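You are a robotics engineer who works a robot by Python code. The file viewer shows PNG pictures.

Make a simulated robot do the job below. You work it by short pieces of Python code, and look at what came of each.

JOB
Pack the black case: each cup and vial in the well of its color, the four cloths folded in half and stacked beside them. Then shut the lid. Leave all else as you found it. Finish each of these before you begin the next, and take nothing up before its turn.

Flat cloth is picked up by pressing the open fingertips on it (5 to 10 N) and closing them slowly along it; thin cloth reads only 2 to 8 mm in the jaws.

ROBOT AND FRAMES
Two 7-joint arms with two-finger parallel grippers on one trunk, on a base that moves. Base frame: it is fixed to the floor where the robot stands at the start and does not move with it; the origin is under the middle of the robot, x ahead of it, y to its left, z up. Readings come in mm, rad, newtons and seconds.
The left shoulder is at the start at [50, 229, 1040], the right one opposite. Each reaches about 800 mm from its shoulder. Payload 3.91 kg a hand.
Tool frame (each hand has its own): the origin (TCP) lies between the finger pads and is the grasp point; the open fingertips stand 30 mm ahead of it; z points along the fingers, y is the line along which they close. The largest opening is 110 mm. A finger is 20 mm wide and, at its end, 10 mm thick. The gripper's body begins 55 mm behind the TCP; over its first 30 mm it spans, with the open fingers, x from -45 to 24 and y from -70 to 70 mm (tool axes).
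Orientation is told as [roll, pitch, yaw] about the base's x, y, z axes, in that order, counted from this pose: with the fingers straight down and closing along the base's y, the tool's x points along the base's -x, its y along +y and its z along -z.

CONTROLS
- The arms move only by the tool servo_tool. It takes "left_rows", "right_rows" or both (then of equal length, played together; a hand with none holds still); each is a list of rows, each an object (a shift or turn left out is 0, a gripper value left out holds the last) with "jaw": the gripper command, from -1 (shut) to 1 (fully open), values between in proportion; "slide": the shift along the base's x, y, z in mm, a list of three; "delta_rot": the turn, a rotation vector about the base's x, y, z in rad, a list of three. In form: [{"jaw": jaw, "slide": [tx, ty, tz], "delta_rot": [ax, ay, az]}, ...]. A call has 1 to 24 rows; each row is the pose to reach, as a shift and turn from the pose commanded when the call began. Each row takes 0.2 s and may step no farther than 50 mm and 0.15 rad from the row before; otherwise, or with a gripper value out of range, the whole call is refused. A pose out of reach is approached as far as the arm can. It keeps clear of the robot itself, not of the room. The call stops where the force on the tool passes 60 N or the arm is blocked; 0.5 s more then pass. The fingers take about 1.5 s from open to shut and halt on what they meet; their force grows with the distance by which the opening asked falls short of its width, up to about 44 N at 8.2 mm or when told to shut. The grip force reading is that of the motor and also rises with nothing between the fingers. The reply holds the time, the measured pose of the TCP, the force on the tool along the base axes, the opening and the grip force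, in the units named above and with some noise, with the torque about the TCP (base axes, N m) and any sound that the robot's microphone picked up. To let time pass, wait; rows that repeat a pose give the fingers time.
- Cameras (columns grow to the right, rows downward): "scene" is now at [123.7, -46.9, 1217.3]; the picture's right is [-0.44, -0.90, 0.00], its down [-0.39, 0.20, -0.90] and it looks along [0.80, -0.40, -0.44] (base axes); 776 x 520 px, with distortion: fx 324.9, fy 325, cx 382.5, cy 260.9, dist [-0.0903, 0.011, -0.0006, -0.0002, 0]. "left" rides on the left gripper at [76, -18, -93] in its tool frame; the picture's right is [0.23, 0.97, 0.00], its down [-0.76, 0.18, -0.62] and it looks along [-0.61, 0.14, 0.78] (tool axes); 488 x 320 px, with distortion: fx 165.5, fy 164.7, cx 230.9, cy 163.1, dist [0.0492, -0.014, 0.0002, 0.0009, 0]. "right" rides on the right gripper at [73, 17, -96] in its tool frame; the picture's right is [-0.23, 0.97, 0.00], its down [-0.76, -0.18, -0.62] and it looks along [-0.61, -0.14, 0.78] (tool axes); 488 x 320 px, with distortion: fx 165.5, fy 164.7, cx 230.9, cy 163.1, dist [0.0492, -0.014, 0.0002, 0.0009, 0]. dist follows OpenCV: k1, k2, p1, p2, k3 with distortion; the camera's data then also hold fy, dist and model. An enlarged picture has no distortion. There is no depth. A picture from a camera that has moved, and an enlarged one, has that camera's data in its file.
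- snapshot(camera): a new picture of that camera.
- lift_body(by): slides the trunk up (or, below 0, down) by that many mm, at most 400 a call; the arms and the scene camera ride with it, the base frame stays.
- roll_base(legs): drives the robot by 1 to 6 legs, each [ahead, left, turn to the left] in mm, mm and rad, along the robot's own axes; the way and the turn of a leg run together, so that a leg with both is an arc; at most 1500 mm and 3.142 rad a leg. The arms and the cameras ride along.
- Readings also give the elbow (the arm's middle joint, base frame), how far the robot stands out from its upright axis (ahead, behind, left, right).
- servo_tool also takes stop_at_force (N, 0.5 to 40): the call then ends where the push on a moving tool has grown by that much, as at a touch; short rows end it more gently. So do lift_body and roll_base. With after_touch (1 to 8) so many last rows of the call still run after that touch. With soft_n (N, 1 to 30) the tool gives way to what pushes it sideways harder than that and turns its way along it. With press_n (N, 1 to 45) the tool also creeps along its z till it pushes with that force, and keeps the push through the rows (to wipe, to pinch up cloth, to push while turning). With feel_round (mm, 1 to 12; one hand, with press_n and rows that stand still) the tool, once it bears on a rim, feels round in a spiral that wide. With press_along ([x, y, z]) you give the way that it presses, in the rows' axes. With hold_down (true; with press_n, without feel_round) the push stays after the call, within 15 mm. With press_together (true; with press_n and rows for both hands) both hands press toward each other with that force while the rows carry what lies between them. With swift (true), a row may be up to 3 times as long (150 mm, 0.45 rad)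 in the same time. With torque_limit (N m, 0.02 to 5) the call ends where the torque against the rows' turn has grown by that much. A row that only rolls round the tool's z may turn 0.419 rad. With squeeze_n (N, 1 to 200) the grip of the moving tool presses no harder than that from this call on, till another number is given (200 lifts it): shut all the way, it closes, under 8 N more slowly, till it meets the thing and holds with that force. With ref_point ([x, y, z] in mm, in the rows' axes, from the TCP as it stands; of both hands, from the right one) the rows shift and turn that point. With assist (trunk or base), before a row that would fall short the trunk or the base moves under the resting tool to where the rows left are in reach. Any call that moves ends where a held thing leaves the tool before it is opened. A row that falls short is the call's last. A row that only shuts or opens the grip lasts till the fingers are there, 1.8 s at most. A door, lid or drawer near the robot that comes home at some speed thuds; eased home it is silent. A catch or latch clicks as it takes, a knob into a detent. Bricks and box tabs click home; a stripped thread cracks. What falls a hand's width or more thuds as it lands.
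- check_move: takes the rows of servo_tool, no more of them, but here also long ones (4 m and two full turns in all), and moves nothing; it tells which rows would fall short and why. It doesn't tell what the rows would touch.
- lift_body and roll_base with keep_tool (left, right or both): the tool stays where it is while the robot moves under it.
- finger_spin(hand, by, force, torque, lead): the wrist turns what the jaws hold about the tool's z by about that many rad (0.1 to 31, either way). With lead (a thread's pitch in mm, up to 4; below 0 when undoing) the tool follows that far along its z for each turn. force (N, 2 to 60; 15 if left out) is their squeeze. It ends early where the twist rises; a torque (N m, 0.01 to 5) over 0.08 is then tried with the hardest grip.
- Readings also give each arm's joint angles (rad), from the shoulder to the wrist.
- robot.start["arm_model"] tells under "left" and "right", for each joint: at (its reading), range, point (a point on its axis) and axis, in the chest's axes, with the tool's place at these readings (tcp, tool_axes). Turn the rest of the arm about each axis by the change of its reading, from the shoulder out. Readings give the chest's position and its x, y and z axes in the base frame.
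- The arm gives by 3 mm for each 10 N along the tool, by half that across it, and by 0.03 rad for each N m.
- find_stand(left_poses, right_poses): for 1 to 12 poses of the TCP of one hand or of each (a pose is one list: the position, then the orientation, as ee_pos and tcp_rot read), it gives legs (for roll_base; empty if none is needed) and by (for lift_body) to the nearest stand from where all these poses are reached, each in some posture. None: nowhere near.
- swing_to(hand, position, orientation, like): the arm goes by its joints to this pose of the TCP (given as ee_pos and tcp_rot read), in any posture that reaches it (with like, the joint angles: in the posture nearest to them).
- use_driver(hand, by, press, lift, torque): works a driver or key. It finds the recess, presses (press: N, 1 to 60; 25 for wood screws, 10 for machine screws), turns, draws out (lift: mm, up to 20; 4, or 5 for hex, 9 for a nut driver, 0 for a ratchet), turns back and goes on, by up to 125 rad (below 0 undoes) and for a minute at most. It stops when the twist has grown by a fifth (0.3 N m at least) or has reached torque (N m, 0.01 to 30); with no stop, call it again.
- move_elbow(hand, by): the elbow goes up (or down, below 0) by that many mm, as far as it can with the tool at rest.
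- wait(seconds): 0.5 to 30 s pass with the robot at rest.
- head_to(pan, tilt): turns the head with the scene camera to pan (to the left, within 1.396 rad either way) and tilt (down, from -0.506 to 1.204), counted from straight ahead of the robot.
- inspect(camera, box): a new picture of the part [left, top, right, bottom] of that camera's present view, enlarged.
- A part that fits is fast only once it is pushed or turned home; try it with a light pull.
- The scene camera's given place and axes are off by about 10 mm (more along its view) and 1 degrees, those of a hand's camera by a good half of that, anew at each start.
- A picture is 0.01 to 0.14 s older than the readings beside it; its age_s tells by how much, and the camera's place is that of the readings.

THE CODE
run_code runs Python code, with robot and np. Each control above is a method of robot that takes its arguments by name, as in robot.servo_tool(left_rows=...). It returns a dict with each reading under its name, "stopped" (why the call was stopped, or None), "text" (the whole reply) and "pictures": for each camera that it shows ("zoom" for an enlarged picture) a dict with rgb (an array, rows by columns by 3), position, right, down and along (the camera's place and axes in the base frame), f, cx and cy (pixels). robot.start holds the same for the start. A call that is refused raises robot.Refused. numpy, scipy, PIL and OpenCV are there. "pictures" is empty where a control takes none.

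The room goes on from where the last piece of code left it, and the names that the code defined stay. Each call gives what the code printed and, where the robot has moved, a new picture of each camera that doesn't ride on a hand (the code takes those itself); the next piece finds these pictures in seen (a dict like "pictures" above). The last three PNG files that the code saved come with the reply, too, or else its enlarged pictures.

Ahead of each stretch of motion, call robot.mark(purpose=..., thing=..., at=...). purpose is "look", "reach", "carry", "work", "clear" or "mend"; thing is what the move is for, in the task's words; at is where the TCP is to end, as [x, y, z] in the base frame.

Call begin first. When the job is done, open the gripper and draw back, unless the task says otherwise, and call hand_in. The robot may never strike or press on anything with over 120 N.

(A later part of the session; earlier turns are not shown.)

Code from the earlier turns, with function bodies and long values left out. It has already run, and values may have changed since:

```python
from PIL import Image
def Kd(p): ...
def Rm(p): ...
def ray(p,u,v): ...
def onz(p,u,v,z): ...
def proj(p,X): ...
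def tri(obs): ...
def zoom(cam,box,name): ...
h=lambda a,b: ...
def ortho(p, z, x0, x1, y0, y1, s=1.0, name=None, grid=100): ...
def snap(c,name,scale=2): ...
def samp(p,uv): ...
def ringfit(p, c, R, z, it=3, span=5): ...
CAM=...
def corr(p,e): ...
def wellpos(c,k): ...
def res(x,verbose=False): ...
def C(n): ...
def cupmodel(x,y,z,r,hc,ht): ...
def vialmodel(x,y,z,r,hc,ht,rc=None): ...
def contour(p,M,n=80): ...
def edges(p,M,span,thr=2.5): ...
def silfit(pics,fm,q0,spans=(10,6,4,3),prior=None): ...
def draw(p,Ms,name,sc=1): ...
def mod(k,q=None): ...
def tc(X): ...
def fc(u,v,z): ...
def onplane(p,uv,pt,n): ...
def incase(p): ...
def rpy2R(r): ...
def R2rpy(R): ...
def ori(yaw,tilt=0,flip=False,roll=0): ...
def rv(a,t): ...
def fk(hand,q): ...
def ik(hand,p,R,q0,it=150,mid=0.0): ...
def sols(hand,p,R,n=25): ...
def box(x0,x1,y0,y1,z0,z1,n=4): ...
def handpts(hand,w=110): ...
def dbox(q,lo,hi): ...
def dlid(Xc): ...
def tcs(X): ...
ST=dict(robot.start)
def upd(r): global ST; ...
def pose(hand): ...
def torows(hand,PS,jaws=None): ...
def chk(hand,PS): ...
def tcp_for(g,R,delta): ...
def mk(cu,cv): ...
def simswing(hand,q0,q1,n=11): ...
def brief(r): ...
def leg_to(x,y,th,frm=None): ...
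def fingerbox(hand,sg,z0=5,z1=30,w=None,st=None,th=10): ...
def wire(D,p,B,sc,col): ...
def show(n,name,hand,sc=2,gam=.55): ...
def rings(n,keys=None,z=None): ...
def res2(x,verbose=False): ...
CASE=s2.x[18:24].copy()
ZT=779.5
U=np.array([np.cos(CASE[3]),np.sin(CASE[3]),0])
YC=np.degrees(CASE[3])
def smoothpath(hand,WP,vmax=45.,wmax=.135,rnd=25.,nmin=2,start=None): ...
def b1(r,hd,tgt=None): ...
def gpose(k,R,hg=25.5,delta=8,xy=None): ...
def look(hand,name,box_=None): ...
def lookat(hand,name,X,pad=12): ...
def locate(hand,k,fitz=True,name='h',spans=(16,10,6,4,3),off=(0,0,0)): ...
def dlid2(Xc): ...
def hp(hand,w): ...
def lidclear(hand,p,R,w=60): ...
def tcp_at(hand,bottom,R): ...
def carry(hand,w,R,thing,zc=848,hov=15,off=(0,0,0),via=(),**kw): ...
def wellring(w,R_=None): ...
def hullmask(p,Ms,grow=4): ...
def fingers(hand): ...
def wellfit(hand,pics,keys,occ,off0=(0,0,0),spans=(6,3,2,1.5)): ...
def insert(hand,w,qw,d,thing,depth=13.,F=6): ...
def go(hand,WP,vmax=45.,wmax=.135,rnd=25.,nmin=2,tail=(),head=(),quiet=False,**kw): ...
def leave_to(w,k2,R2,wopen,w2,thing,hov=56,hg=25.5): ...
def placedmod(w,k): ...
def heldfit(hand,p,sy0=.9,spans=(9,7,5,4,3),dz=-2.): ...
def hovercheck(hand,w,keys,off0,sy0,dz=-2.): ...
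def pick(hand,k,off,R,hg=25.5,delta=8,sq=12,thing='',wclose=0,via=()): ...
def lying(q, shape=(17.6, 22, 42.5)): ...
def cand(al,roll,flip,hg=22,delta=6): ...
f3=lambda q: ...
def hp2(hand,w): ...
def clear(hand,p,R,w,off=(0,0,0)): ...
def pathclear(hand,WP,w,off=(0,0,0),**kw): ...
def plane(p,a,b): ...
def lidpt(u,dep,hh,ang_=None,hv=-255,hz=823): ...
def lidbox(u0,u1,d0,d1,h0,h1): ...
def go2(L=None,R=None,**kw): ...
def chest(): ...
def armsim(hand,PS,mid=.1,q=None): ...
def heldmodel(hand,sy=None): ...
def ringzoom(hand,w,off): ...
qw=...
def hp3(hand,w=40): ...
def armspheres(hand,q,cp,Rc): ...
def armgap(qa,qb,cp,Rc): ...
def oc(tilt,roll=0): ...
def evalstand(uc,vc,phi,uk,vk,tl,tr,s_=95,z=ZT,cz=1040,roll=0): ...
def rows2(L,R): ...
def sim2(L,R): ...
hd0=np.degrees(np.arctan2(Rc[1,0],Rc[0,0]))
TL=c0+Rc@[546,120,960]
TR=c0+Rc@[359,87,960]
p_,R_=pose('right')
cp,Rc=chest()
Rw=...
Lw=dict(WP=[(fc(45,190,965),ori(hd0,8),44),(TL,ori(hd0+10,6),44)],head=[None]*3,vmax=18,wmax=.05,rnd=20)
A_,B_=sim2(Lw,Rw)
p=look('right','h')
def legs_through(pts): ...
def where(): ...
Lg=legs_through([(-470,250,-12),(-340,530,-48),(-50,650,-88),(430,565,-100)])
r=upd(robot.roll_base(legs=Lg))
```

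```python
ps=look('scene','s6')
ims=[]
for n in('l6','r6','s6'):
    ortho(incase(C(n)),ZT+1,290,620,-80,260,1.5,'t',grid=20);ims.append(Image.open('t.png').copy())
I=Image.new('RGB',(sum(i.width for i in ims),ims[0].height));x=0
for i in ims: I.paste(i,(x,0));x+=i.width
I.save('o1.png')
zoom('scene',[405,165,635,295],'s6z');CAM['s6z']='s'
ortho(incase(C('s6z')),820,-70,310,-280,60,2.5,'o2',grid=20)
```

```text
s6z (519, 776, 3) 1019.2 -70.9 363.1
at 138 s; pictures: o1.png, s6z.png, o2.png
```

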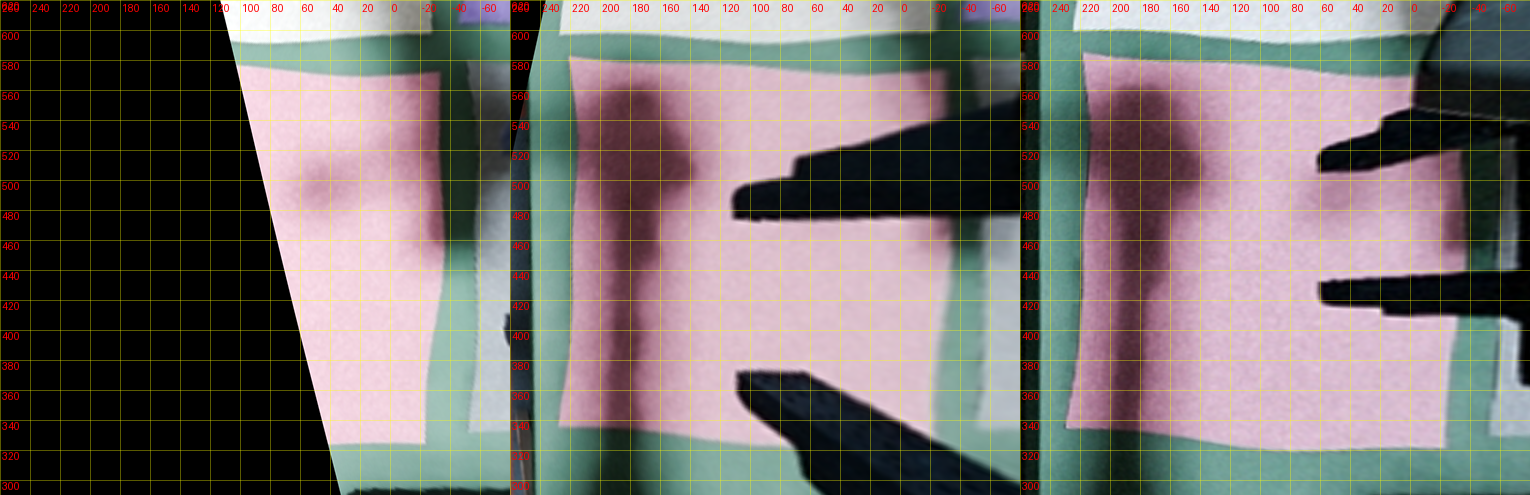

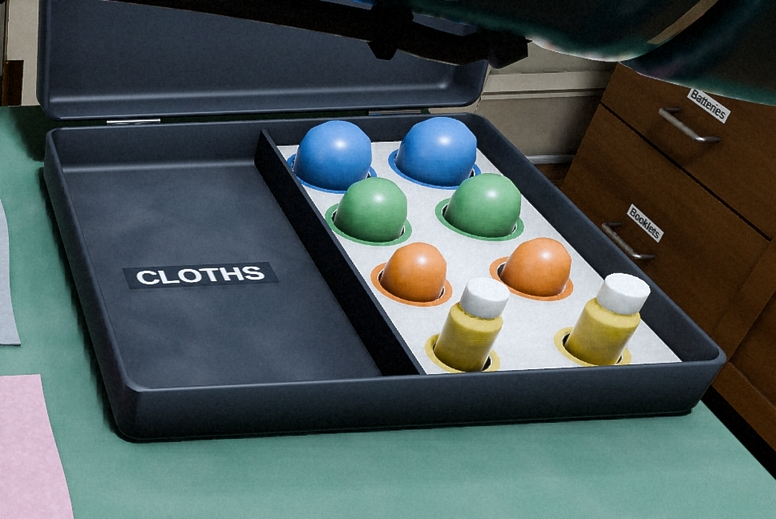

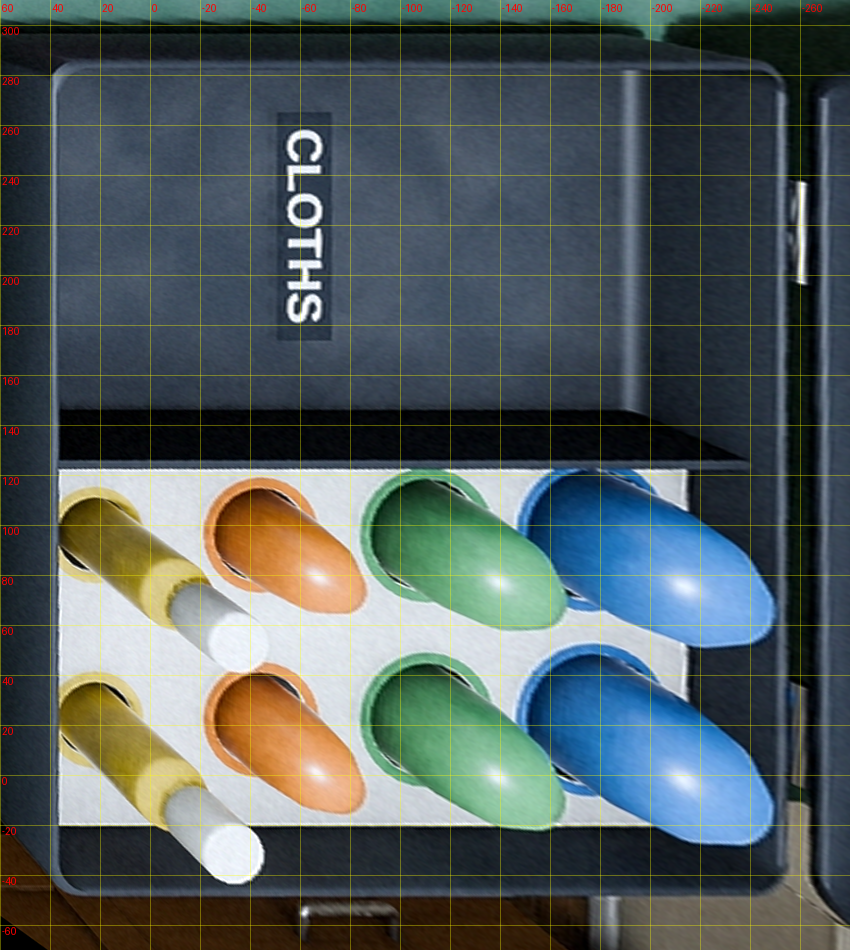

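```python
def line_poses(uL,vL,uR,vR,z,tilt=0.,roll=0.):
    yaw=np.degrees(np.arctan2(vL-vR,uL-uR));R_=ori(YC+yaw,tilt,False,roll)
    low=10*abs(np.sin(np.radians(tilt)))
    return (fc(uL,vL,z+low)-R_[:,2]*30,R_),(fc(uR,vR,z+low)-R_[:,2]*30,R_)
(pL,RL),(pR,RR)=line_poses(447.5,0,456,184,ZT+6)
Lw=dict(WP=[(pL+[0,0,40],RL,44),(pL,RL,44)],vmax=30);Rw=dict(WP=[(pR+[0,0,40],RR,44),(pR,RR,44)],vmax=30)
sim2(Lw,Rw)
robot.mark(purpose='reach',thing='pink cloth',at=pL.tolist())
go2(Lw,Rw,squeeze_n=200)
robot.mark(purpose='work',thing='pink cloth',at=(pL-[0,0,6]).tolist())
still=lambda n,w=None:[({} if w is None else {'jaw':w/55-1}) for _ in range(n)]
r=upd(robot.servo_tool(left_rows=still(4),right_rows=still(4),press_n=7));b1(r,'left');b1(r,'right')
snap('left','d1');snap('right','d2');
```

```text
7 rows; gap [45, 44, 43, 41, 40, 40, 40] ik 0.0 0.0 forearm-lid 326.0 490.0
t 140.7 left [973.7, 126.9, 814.9] err [ 0.54  0.23 -0.6 ] F [-0.2, 0.2, 0.0] w 44.5 0.1 q [ 1.67  0.39 -1.85  1.29 -1.42  1.37 -2.16] stop None ["left joints allow a turn about the tool's z of: [0.698, -5.411]", "right joints allow a turn about the tool's z of: [4.712, -1.222]"]
t 140.7 right [955.6, 310.7, 815.7] err [0.88 0.76 0.2 ] F [-0.1, 0.4, 0.2] w 43.8 0.1 q [ 1.52 -0.02 -1.61  1.6  -1.62  1.53 -1.63] stop None ["left joints allow a turn about the tool's z of: [0.698, -5.411]", "right joints allow a turn about the tool's z of: [4.712, -1.222]"]
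t 141.9 left [973.9, 126.6, 811.0]  F [1.0, 0.0, 6.6] w 44.5 0.0 q [ 1.66  0.38 -1.85  1.28 -1.42  1.37 -2.16] stop None ["left joints allow a turn about the tool's z of: [0.698, -5.236]", "right joints allow a turn about the tool's z of: [4.712, -1.222]"]
t 141.9 right [954.7, 310.4, 809.8]  F [-1.2, 0.8, 11.6] w 43.8 0.1 q [ 1.51 -0.02 -1.62  1.6  -1.64  1.52 -1.64] stop None ["left joints allow a turn about the tool's z of: [0.698, -5.236]", "right joints allow a turn about the tool's z of: [4.712, -1.222]"]
at 142 s; pictures: scene, d1.png, d2.png
```

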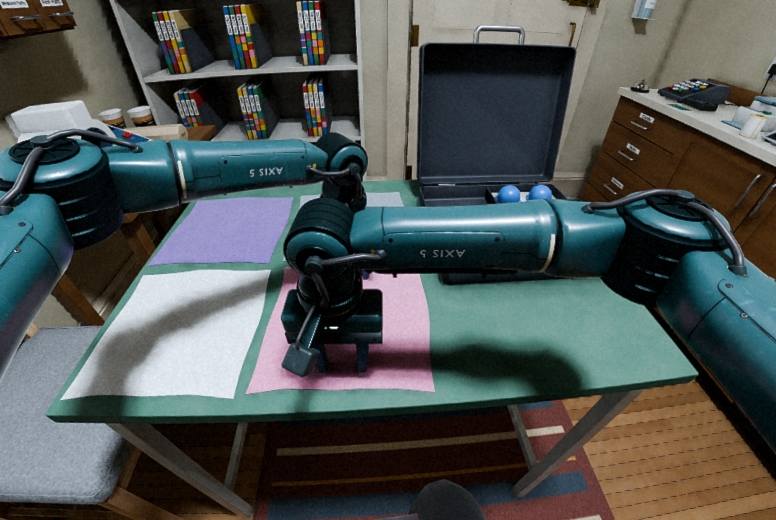

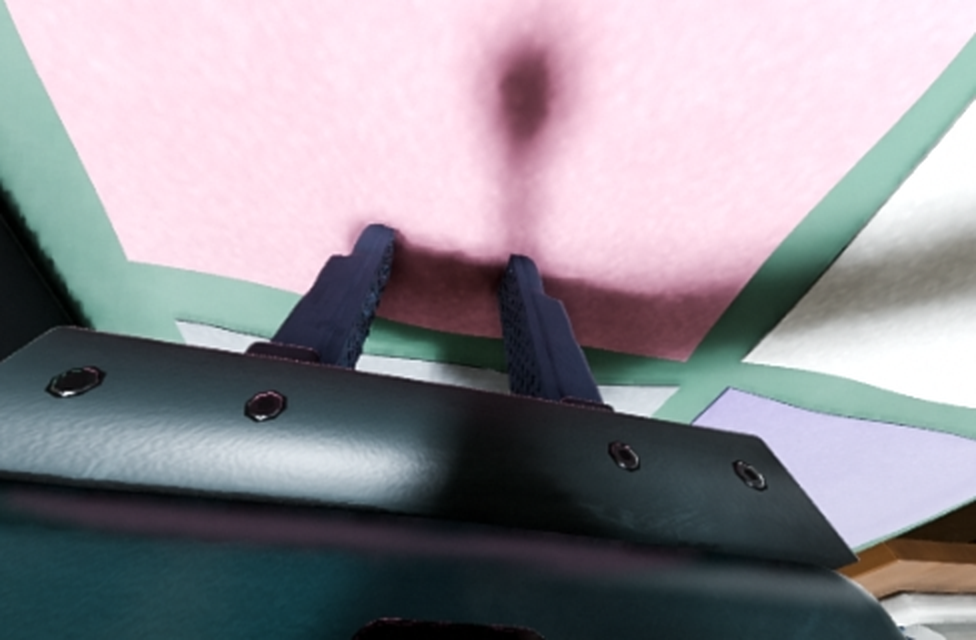

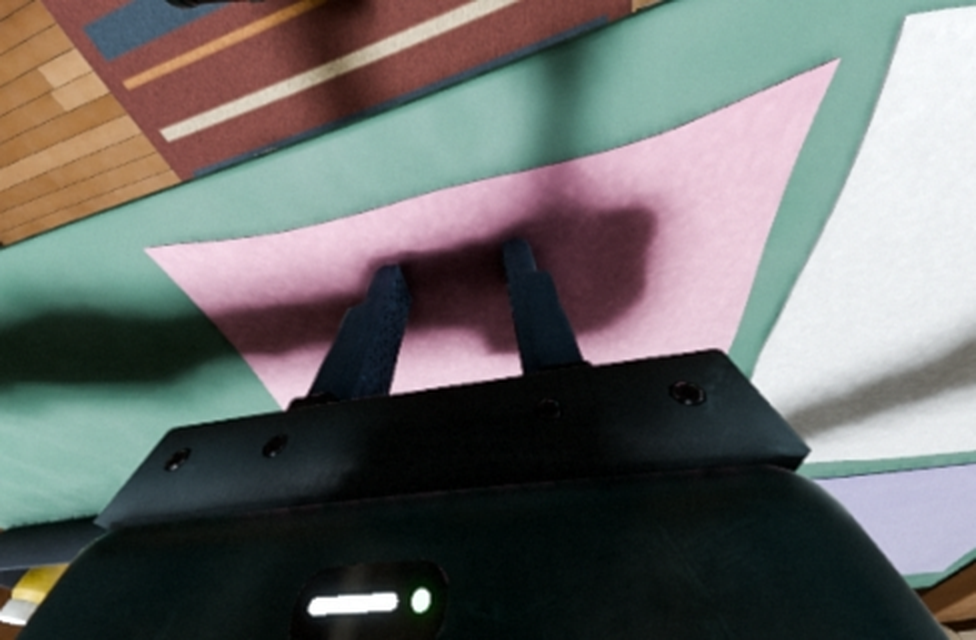

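```python
cl=[{'jaw':w/55-1} for w in(39,34,29,24,19,14,7,0,0)]
r=upd(robot.servo_tool(left_rows=cl,right_rows=cl,press_n=7));b1(r,'left');b1(r,'right')
snap('left','d1');snap('right','d2');zoom('scene',[220,250,460,410],'d3');
```

```text
t 146.4 left [973.5, 127.0, 810.9]  F [1.0, 0.6, 7.2] w 2.2 44.3 q [ 1.66  0.39 -1.84  1.28 -1.42  1.37 -2.16] stop None ["left joints allow a turn about the tool's z of: [0.698, -5.236]", "right joints allow a turn about the tool's z of: [4.712, -1.222]"]
t 146.4 right [954.9, 310.0, 809.9]  F [-0.3, -1.6, 8.4] w 2.2 34.5 q [ 1.51 -0.02 -1.62  1.6  -1.64  1.52 -1.63] stop None ["left joints allow a turn about the tool's z of: [0.698, -5.236]", "right joints allow a turn about the tool's z of: [4.712, -1.222]"]
d3 (519, 776, 3) 1011.1 528.4 34.4
at 146 s; pictures: scene, d1.png, d2.png, d3.png
```

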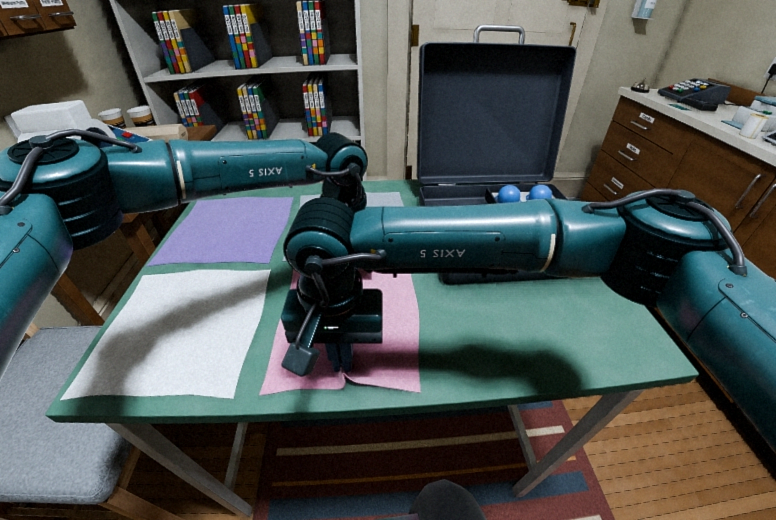

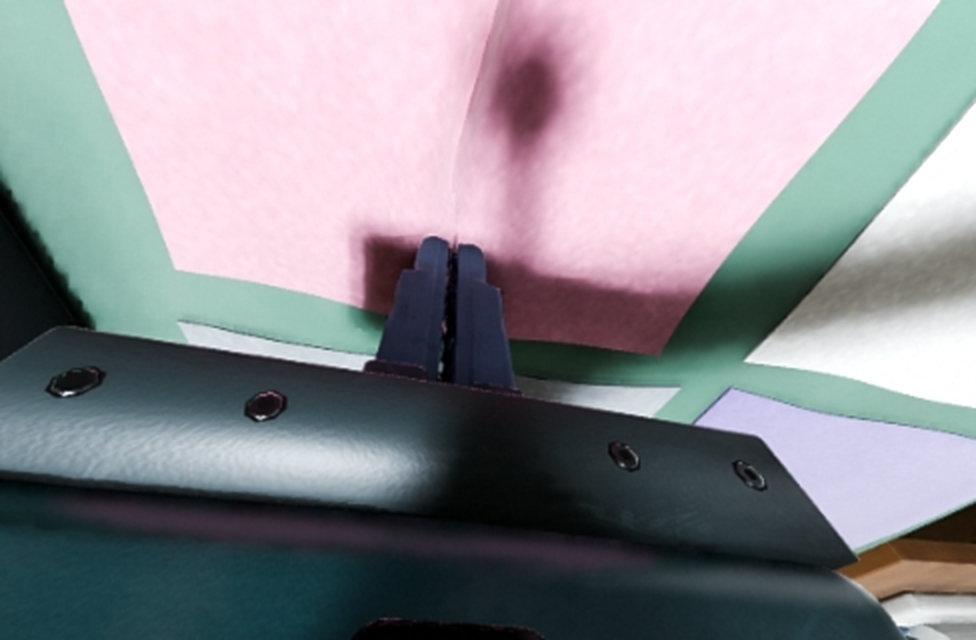

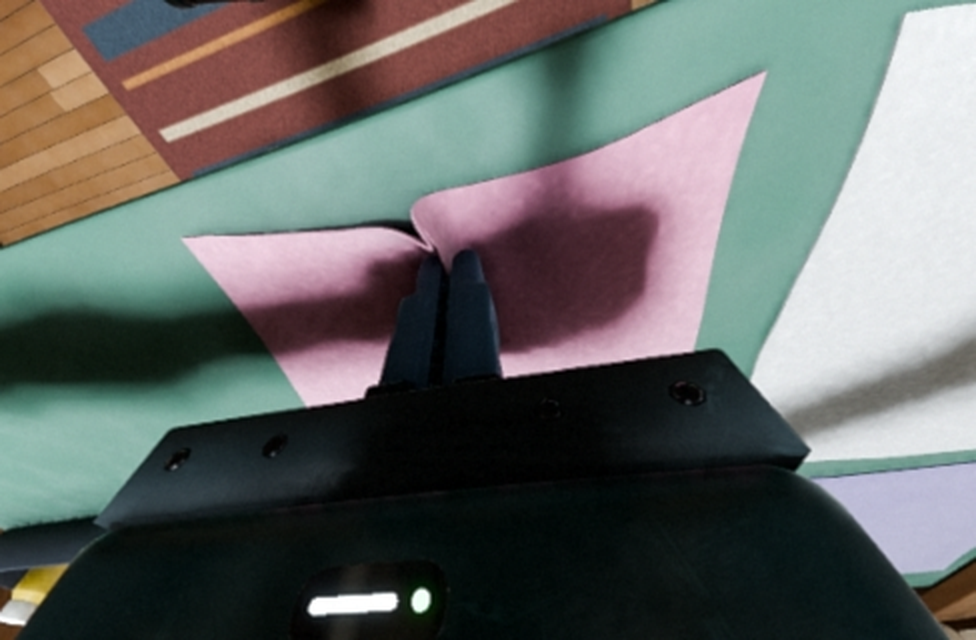

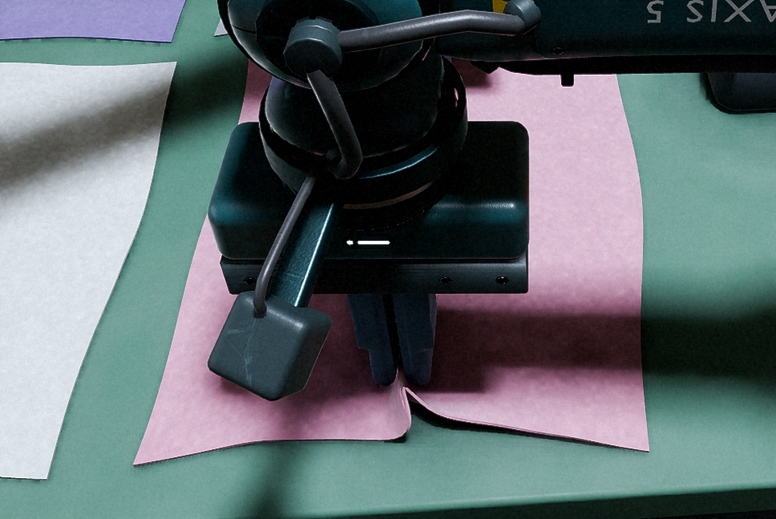

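```python
def both(deltas,vmax=25,rnd=20,**kw):
    pl,Rl_=pose('left');pr,Rr2=pose('right')
    return go2(dict(WP=[(pl+d,Rl_) for d in deltas],vmax=vmax,rnd=rnd),dict(WP=[(pr+d,Rr2) for d in deltas],vmax=vmax,rnd=rnd),**kw)
robot.mark(purpose='work',thing='pink cloth',at=(pose('left')[0]+[0,0,150]).tolist())
r=both([np.array([0,0,150.])],vmax=18)
snap('left','d1');snap('right','d2');zoom('scene',[220,230,460,410],'d3');
```

```text
t 148.9 left [973.6, 127.2, 957.8] err [ 0.1  0.2 -3.1] F [-0.3, 2.1, -0.4] w 2.2 44.3 q [ 1.87  0.38 -1.72  1.22 -1.29  1.64 -2.2 ] stop None ["left joints allow a turn about the tool's z of: [0.698, -5.411]", "right joints allow a turn about the tool's z of: [5.236, -1.222]"]
t 148.9 right [954.6, 310.3, 956.1] err [-0.3  0.3 -3.8] F [0.5, -1.5, -0.4] w 2.2 34.0 q [ 1.74 -0.03 -1.4   1.54 -1.4   1.74 -1.65] stop None ["left joints allow a turn about the tool's z of: [0.698, -5.411]", "right joints allow a turn about the tool's z of: [5.236, -1.222]"]
d3 (519, 776, 3) 900.6 513.0 87.4
at 149 s; pictures: scene, d1.png, d2.png, d3.png
```

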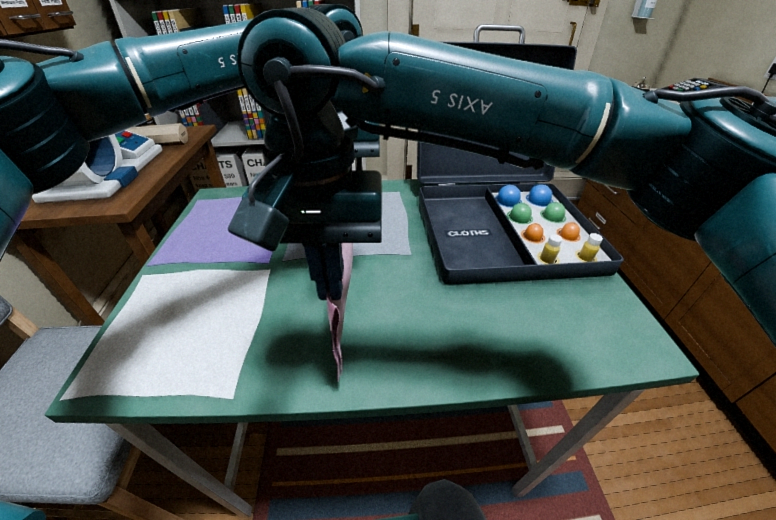

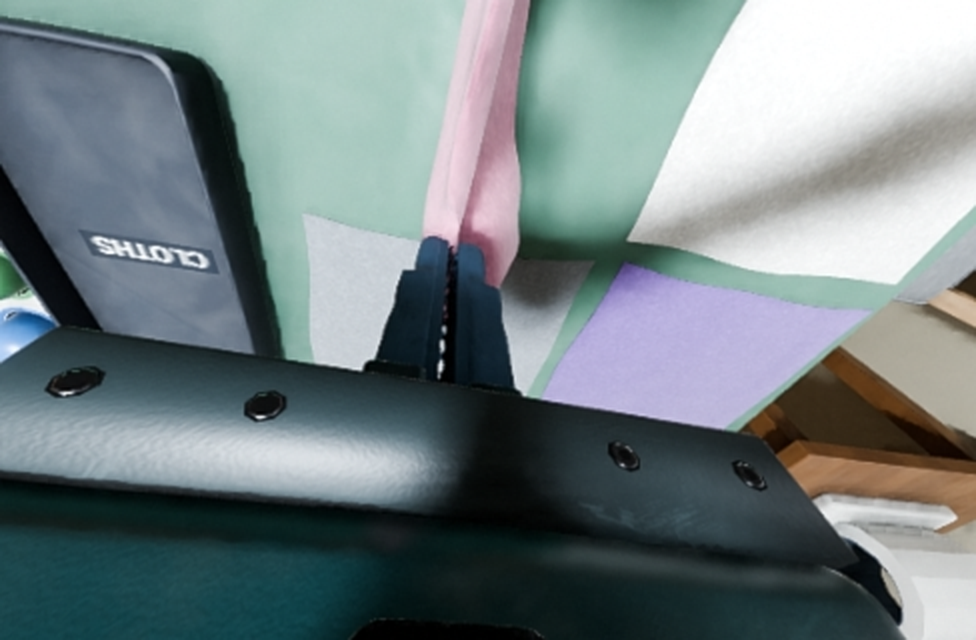

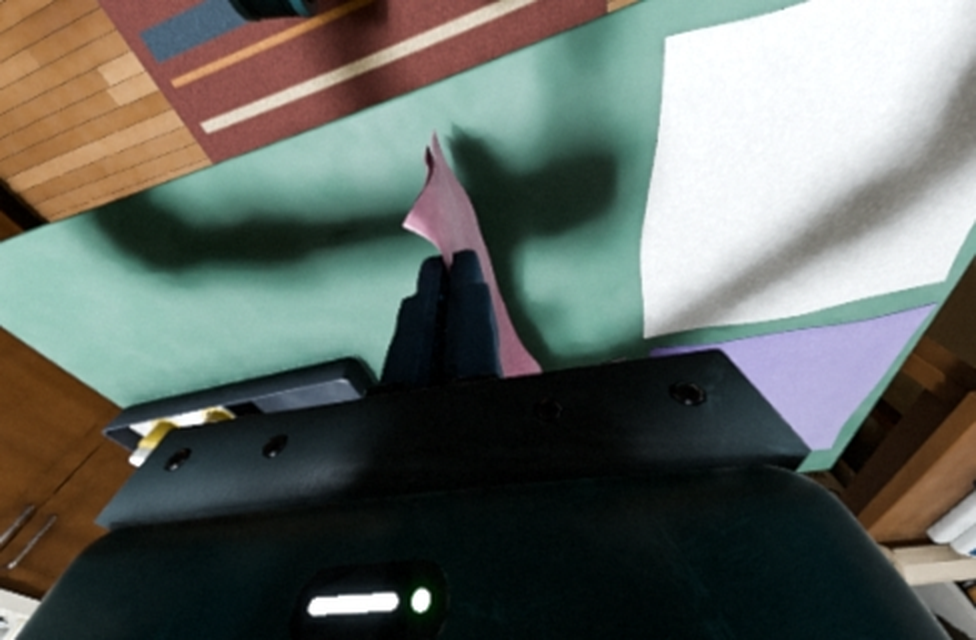

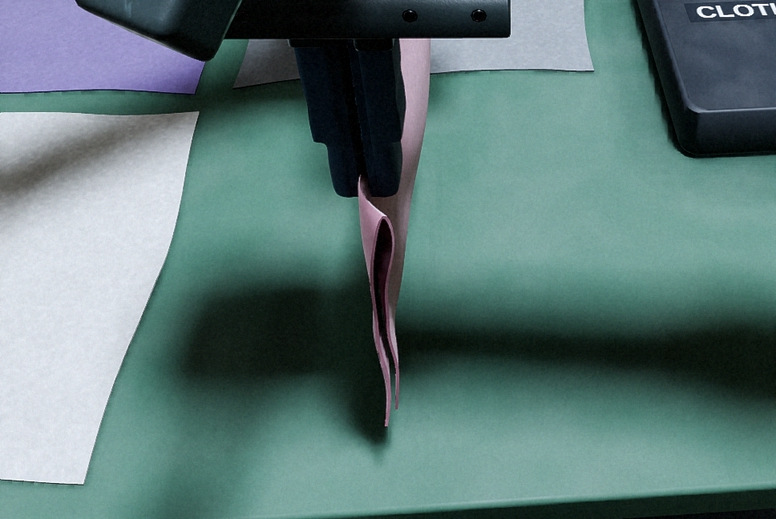

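```python
where()
for uc,vc,ph in((245,395,-9),(240,400,-12)):
    for t in(0,8):
        evalstand(uc,vc,ph,152,-107,t,t,s_=92,z=790,cz=1036);evalstand(uc,vc,ph,300,-107,t,t,s_=92,z=930,cz=1036)
ps=look('scene','s7',[220,230,460,410]);print('corners',[tc(onplane(ps,q,fc(457,0,0),U)) for q in[(387,427),(398,409),(384,215)]])
```

```text
base [419.43 563.26] -98.7 chest [ 417.68  560.28 1036.3 ] -98.8 L [448.01   0.46 957.8 ] R [455.93 184.38 956.1 ]
(245, 395, -9, 152, -107, 0, 0) gap 40 L 0 [ 1.58 -0.12 -1.78  0.56 -1.39  1.47 -2.31] R 0 [ 1.75  0.33 -1.86  1.75 -1.44  1.32 -1.91]
(245, 395, -9, 300, -107, 0, 0) gap 40 L 0 [ 1.88  0.36 -1.77  1.06 -1.28  1.64 -2.3 ] R 0 [ 1.97 -0.11 -1.66  1.34 -1.16  1.54 -1.88]
(245, 395, -9, 152, -107, 8, 8) gap 38 L 0 [ 1.63 -0.01 -1.82  0.86 -1.48  1.35 -2.11] R 0 [ 1.78  0.35 -1.89  1.88 -1.59  1.24 -1.78]
(245, 395, -9, 300, -107, 8, 8) gap 38 L 0 [ 1.91  0.44 -1.78  1.25 -1.37  1.53 -2.19] R 0 [ 2.01 -0.08 -1.68  1.47 -1.26  1.46 -1.78]
(240, 400, -12, 152, -107, 0, 0) gap 40 L 0 [ 1.6   0.01 -1.79  0.7  -1.38  1.45 -2.25] R 0 [ 1.73  0.24 -1.84  1.67 -1.43  1.32 -1.96]
(240, 400, -12, 300, -107, 0, 0) gap 40 L 0 [ 1.89  0.46 -1.78  1.12 -1.29  1.64 -2.29] R 0 [ 1.96 -0.2  -1.65  1.24 -1.16  1.55 -1.94]
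(240, 400, -12, 152, -107, 8, 8) gap 38 L 0 [ 1.64  0.09 -1.83  0.95 -1.49  1.34 -2.08] R 0 [ 1.77  0.26 -1.88  1.8  -1.57  1.24 -1.83]
(240, 400, -12, 300, -107, 8, 8) gap 38 L 0 [ 1.93  0.53 -1.79  1.31 -1.38  1.54 -2.18] R 0 [ 2.   -0.16 -1.67  1.38 -1.26  1.46 -1.83]
corners [array([457.  , 229.9 , 822.81]), array([457.  , 198.07, 781.67]), array([457.  , 151.94, 870.12])]
at 151 s; pictures: 338_zoom.png
```

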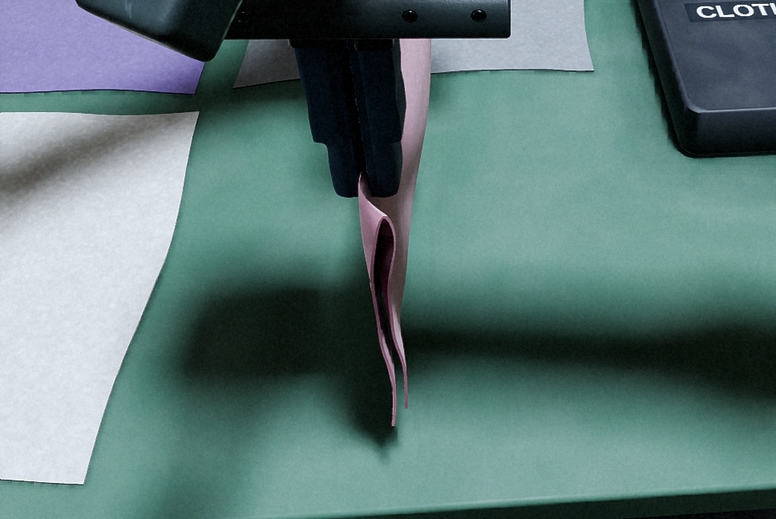

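```python
def line_go(pts,vmax=25,rnd=20,head=(),tail=(),nmin=2,**kw):
    """pts: list of (u, v_centre, z_tip[, tilt[, width]]); the fold line runs along v, hands SEP apart."""
    L=[];R=[]
    for a in pts:
        u,v,z=a[:3];t=a[3] if len(a)>3 else 0;w=a[4] if len(a)>4 else None
        (pl,Rl_),(pr,Rr2)=line_poses(u,v-SEP/2,u,v+SEP/2,z,t);L.append((pl,Rl_,w));R.append((pr,Rr2,w))
    PL,jl=smoothpath('left',L,vmax,.1,rnd,nmin);PR,jr=smoothpath('right',R,vmax,.1,rnd,max(nmin,len(PL)))
    if len(PR)>len(PL): PL,jl=smoothpath('left',L,vmax,.1,rnd,len(PR))
    assert len(PL)==len(PR)
    sep=[np.linalg.norm(a[0]+a[1][:,2]*30-b[0]-b[1][:,2]*30) for a,b in zip(PL,PR)]
    print('rows',len(PL),'sep',round(min(sep),1),round(max(sep),1))
    return go2(dict(WP=L,vmax=vmax,wmax=.1,rnd=rnd,nmin=len(PL),head=head,tail=tail),dict(WP=R,vmax=vmax,wmax=.1,rnd=rnd,nmin=len(PL),head=head,tail=tail),**kw)
SEP=np.linalg.norm(pose('left')[0]-pose('right')[0])-.5;print(SEP)
robot.mark(purpose='carry',thing='pink cloth',at=fc(300,-202,968).tolist())
line_go([(481,61,938)],vmax=15)
Lg=legs_through([(238,392,-99)]);print(Lg)
r=upd(robot.roll_base(legs=Lg));brief(r);where()
snap('left','d1');snap('right','d2');
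```

```text
183.5910101009824
rows 5 sep 183.6 183.9
t 152.3 left [1010.6, 100.7, 967.2] err [-0.2  -0.39 -0.8 ] F [-0.6, 2.1, -0.1] w 2.2 43.8 q [ 1.87  0.38 -1.72  1.08 -1.31  1.68 -2.31] stop None ["left joints allow a turn about the tool's z of: [0.698, -5.411]", "right joints allow a turn about the tool's z of: [5.236, -1.047]"]
t 152.3 right [984.9, 282.7, 968.2] err [ 0.89 -0.01  0.2 ] F [0.4, -1.3, -0.3] w 2.2 33.5 q [ 1.76 -0.14 -1.4   1.31 -1.42  1.76 -1.81] stop None ["left joints allow a turn about the tool's z of: [0.698, -5.411]", "right joints allow a turn about the tool's z of: [5.236, -1.047]"]
[[197.11922614693472, -152.9443899647143, -0.005425105475289849]]
t 158.8 stopped stopped in leg 1: the robot was blocked (the scanner: something stands in the base's way); the commanded pose is now the measured one
  left [858.7, -84.0, 967.7] [0.006, 0.001, -1.43] F [-0.6, 1.1, 0.0] w 2.2 44.3 q [1.874, 0.384, -1.723, 1.08, -1.307, 1.677, -2.304] el [1034.1, 156.1, 1122.0]
  right [832.6, 97.3, 968.2] [0.0, 0.002, -1.424] F [0.4, -0.7, -0.7] w 2.2 33.8 q [1.765, -0.143, -1.395, 1.309, -1.419, 1.761, -1.815] el [541.9, 145.8, 1098.1]
   ['robot x, y, heading: [708.5, 493.1, -1.587]', 'stops so far: 1', "stopped in leg 1: the robot was blocked (the scanner: something stands in the base's way); the commanded pose is now the measured one"]
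base [239.14 401.13] -99.3 chest [ 241.22  399.41 1036.3 ] -98.9 L [ 303.52 -191.71  967.7 ] R [304.16  -8.54 968.2 ]
at 159 s; pictures: scene, d1.png, d2.png
```

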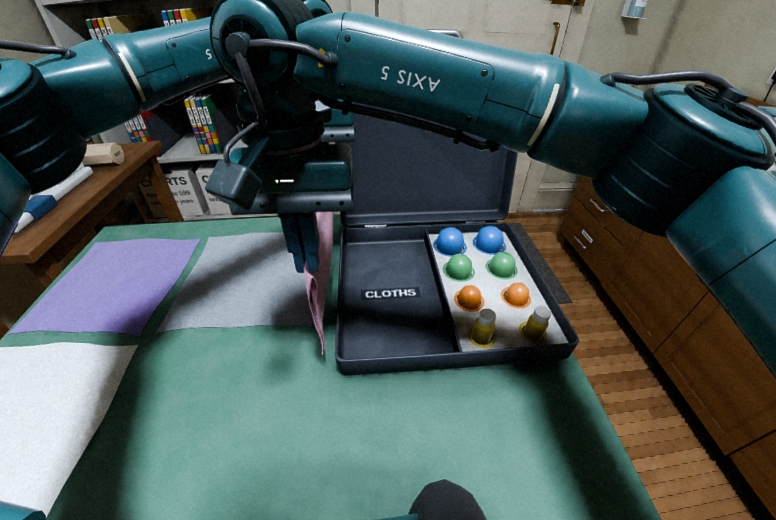

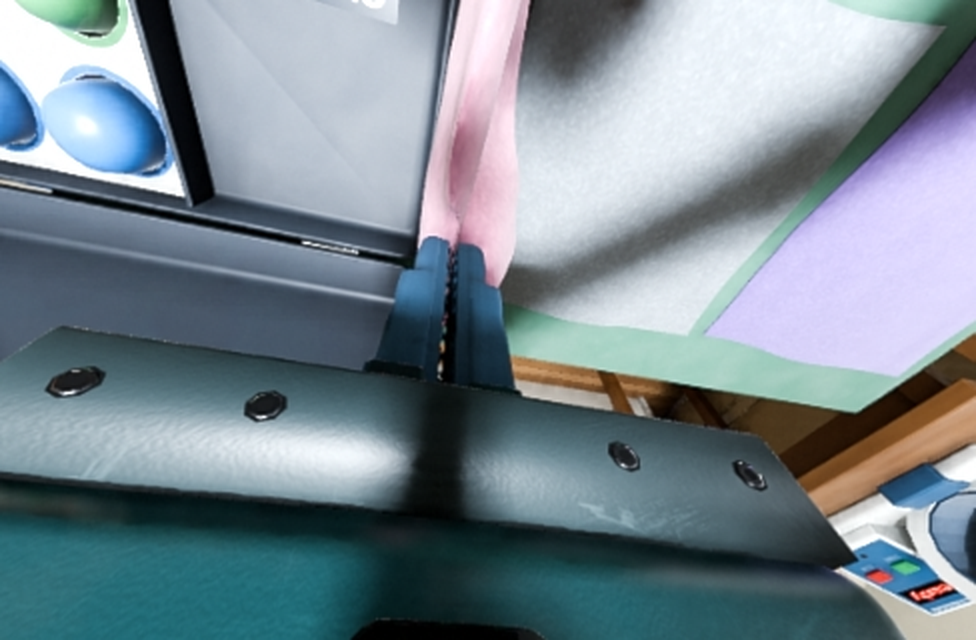

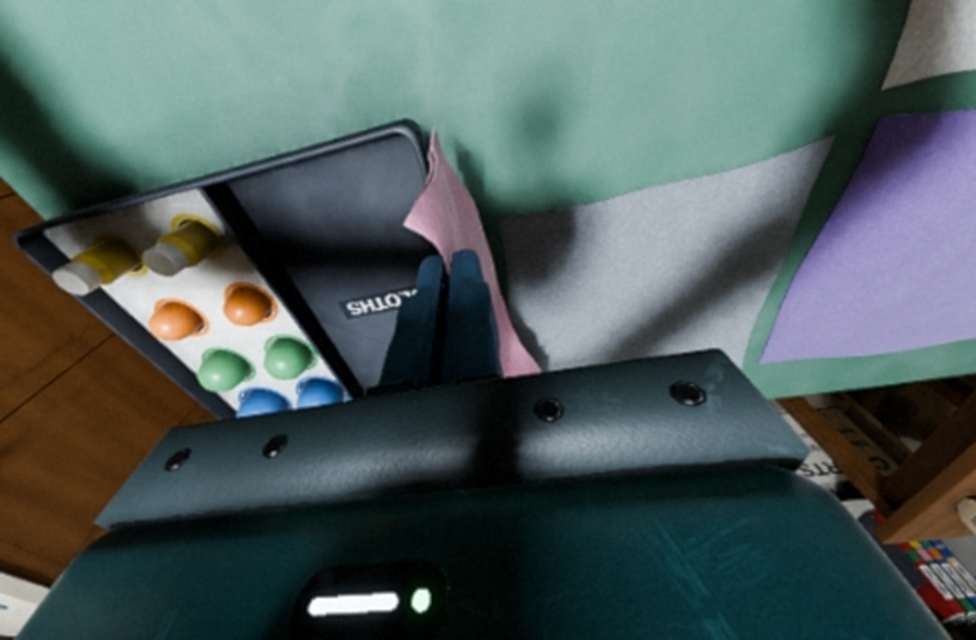

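```python
pl_=look('left','l8');pr_=look('right','r8');ims=[]
for n,z in(('l8',820),('r8',820),('l8',814),('r8',814)):
    ortho(incase(C(n)),z,90,320,*((-280,-100) if n=='l8' else(-120,60)),2.,'t',grid=20);ims.append(Image.open('t.png').copy())
I=Image.new('RGB',(sum(i.width for i in ims),ims[0].height));x=0
for i in ims: I.paste(i,(x,0));x+=i.width
I.save('o1.png')
LAY=[(300,-109,905),(262,-109,872),(205,-109,828),(154,-109,792)]
for a in LAY:
    (pl,Rl_),(pr,Rr2)=line_poses(a[0],a[1]-SEP/2,a[0],a[1]+SEP/2,a[2]);print(a,clear('left',pl,Rl_,12),clear('right',pr,Rr2,12))
```

```text
(300, -109, 905) {'finger': ('lid', 59.9), 'body': ('lid', 43.0), 'cam': ('lid', 152.7), 'wrist': ('lid', 58.0)} {'finger': ('wall', 85.0), 'body': ('wall', 170.0), 'cam': ('wall', 195.1), 'wrist': ('wall', 230.0)}
(262, -109, 872) {'finger': ('wall', 52.2), 'body': ('lid', 36.2), 'cam': ('lid', 147.3), 'wrist': ('lid', 51.3)} {'finger': ('wall', 52.2), 'body': ('wall', 137.0), 'cam': ('wall', 162.0), 'wrist': ('wall', 197.0)}
(205, -109, 828) {'finger': ('wall', 39.0), 'body': ('lid', 27.3), 'cam': ('wall', 131.6), 'wrist': ('lid', 56.9)} {'finger': ('wall', 43.0), 'body': ('yf', 72.6), 'cam': ('wall', 118.1), 'wrist': ('yf', 142.7)}
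(154, -109, 792) {'finger': ('wall', 11.4), 'body': ('bf', 42.4), 'cam': ('gf', 78.0), 'wrist': ('lid', 71.1)} {'finger': ('wall', 11.4), 'body': ('yf', 21.5), 'cam': ('wall', 82.1), 'wrist': ('yf', 87.6)}
at 159 s; pictures: t.png, o1.png
```

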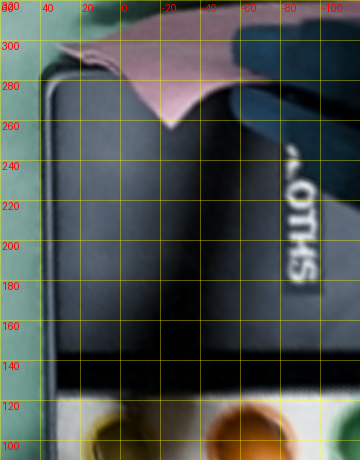

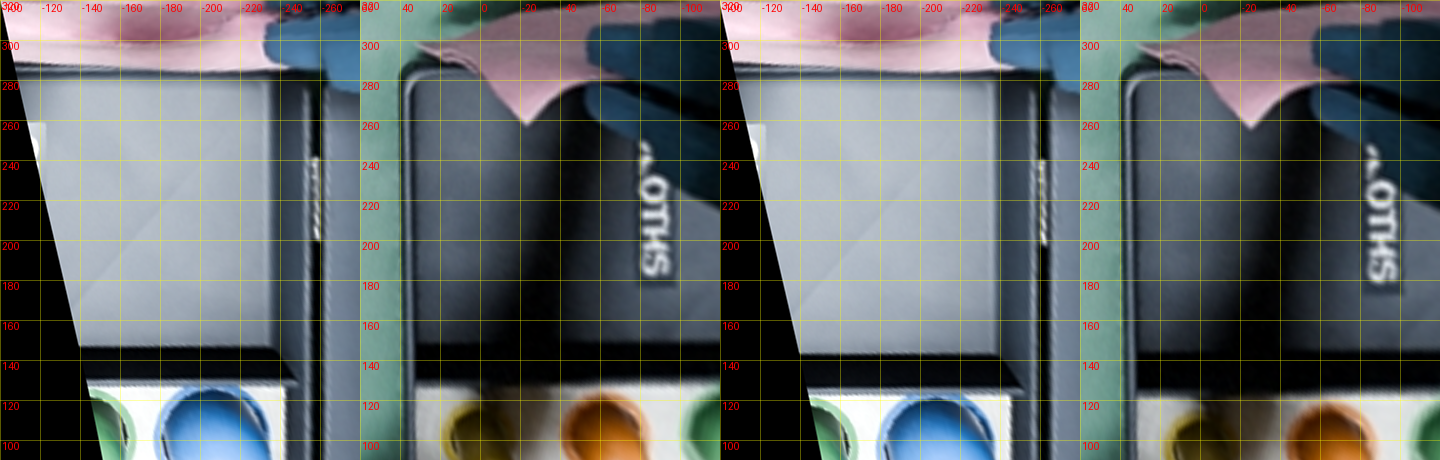

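```python
VC=-112
LAY=[(302,VC,897),(262,VC,868),(205,VC,828),(155,VC,792)]
robot.mark(purpose='carry',thing='pink cloth',at=fc(155,VC-92,822).tolist())
r=line_go(LAY,vmax=14,rnd=12)
snap('left','d1');snap('right','d2');zoom('scene',[300,200,520,390],'d3');
```

```text
rows 18 sep 183.3 183.6
t 162.8 left [713.6, -117.3, 822.1] err [0.07 0.33 0.1 ] F [0.0, 1.3, 0.7] w 2.2 44.0 q [ 1.58 -0.14 -1.76  0.5  -1.4   1.48 -2.36] stop None ["left joints allow a turn about the tool's z of: [0.524, -5.411]", "right joints allow a turn about the tool's z of: [4.887, -1.047]", 'stops so far: 1']
t 162.8 right [686.8, 64.3, 822.1] err [0.06 0.31 0.1 ] F [0.9, -0.2, 0.0] w 2.2 33.7 q [ 1.52  0.33 -1.58  1.7  -1.62  1.55 -1.93] stop None ["left joints allow a turn about the tool's z of: [0.524, -5.411]", "right joints allow a turn about the tool's z of: [4.887, -1.047]", 'stops so far: 1']
d3 (519, 776, 3) 863.7 310.9 164.8
at 163 s; pictures: scene, d1.png, d2.png, d3.png
```

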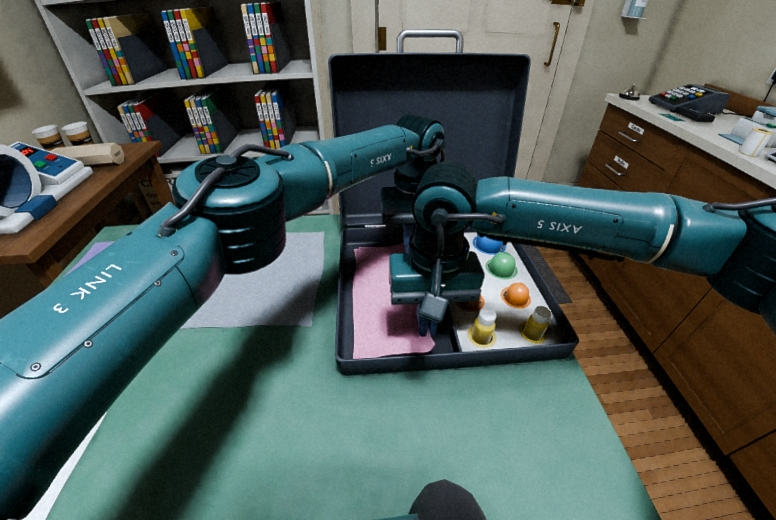

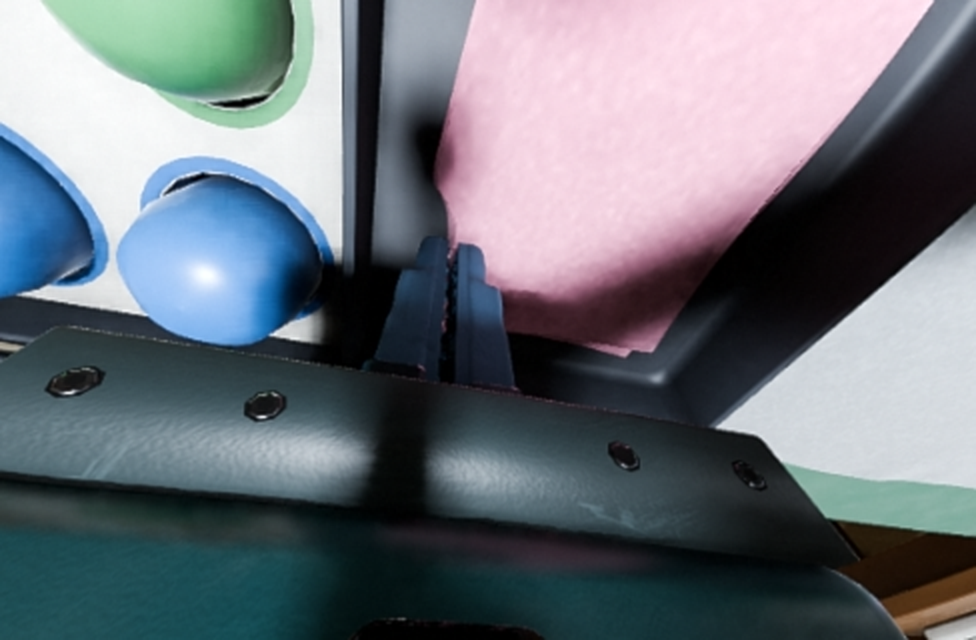

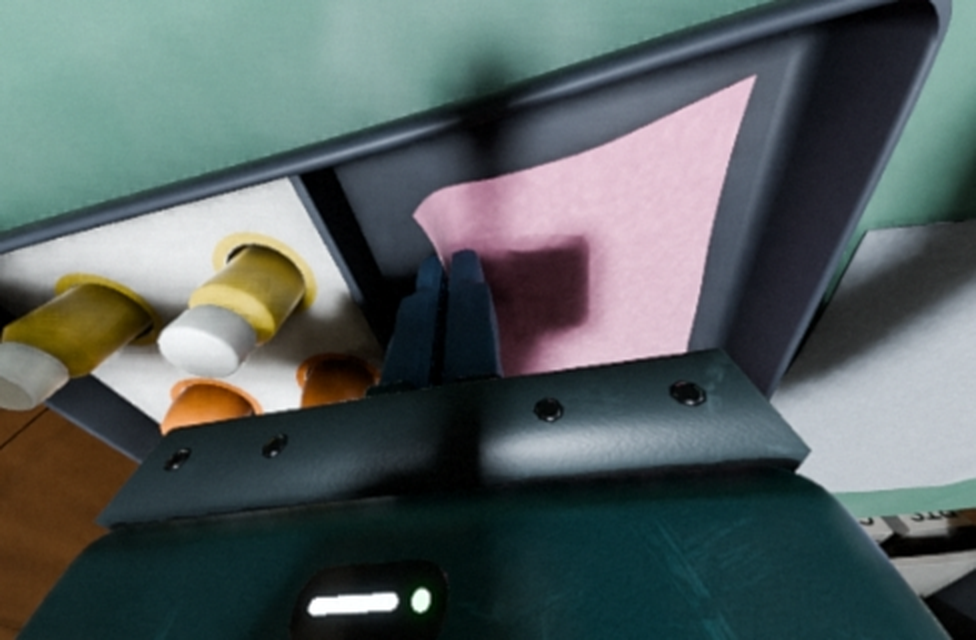

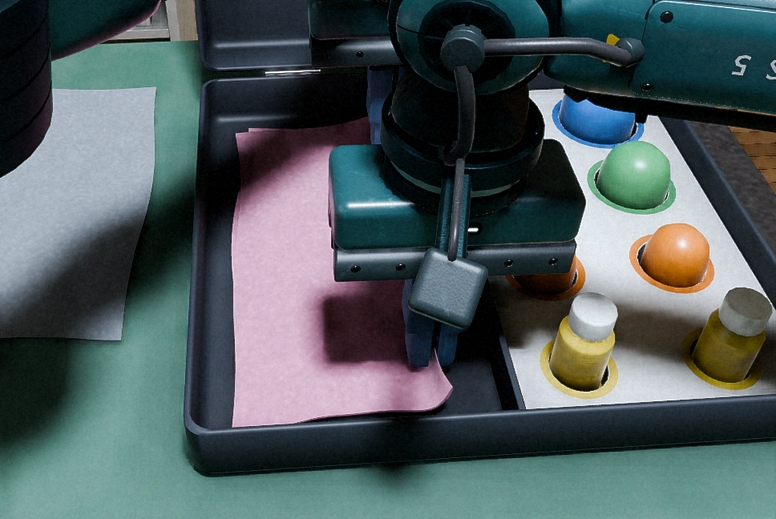

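```python
robot.mark(purpose='clear',thing='pink cloth',at=fc(267,VC-92,930).tolist())
r=line_go([(153,VC,835,0,16),(185,VC,880,2,44),(267,VC,900,6,44)],vmax=26,rnd=15,head=[16])
zoom('scene',[320,210,520,390],'d3');snap('left','d1');
```

```text
rows 9 sep 183.6 183.6
t 165.5 left [824.0, -98.4, 930.5] err [ 0.12 -0.21 -0.38] F [-0.3, 0.4, 0.0] w 44.2 0.0 q [ 1.83  0.33 -1.76  1.12 -1.39  1.52 -2.21] stop None ["left joints allow a turn about the tool's z of: [0.698, -5.236]", "right joints allow a turn about the tool's z of: [4.712, -1.222]", 'stops so far: 1']
t 165.5 right [797.1, 83.3, 930.3] err [ 0.02 -0.14 -0.58] F [0.0, 0.5, -0.2] w 44.2 0.0 q [ 1.71  0.   -1.46  1.52 -1.54  1.66 -1.77] stop None ["left joints allow a turn about the tool's z of: [0.698, -5.236]", "right joints allow a turn about the tool's z of: [4.712, -1.222]", 'stops so far: 1']
d3 (519, 776, 3) 911.2 277.9 145.3
at 166 s; pictures: scene, d3.png, d1.png
```

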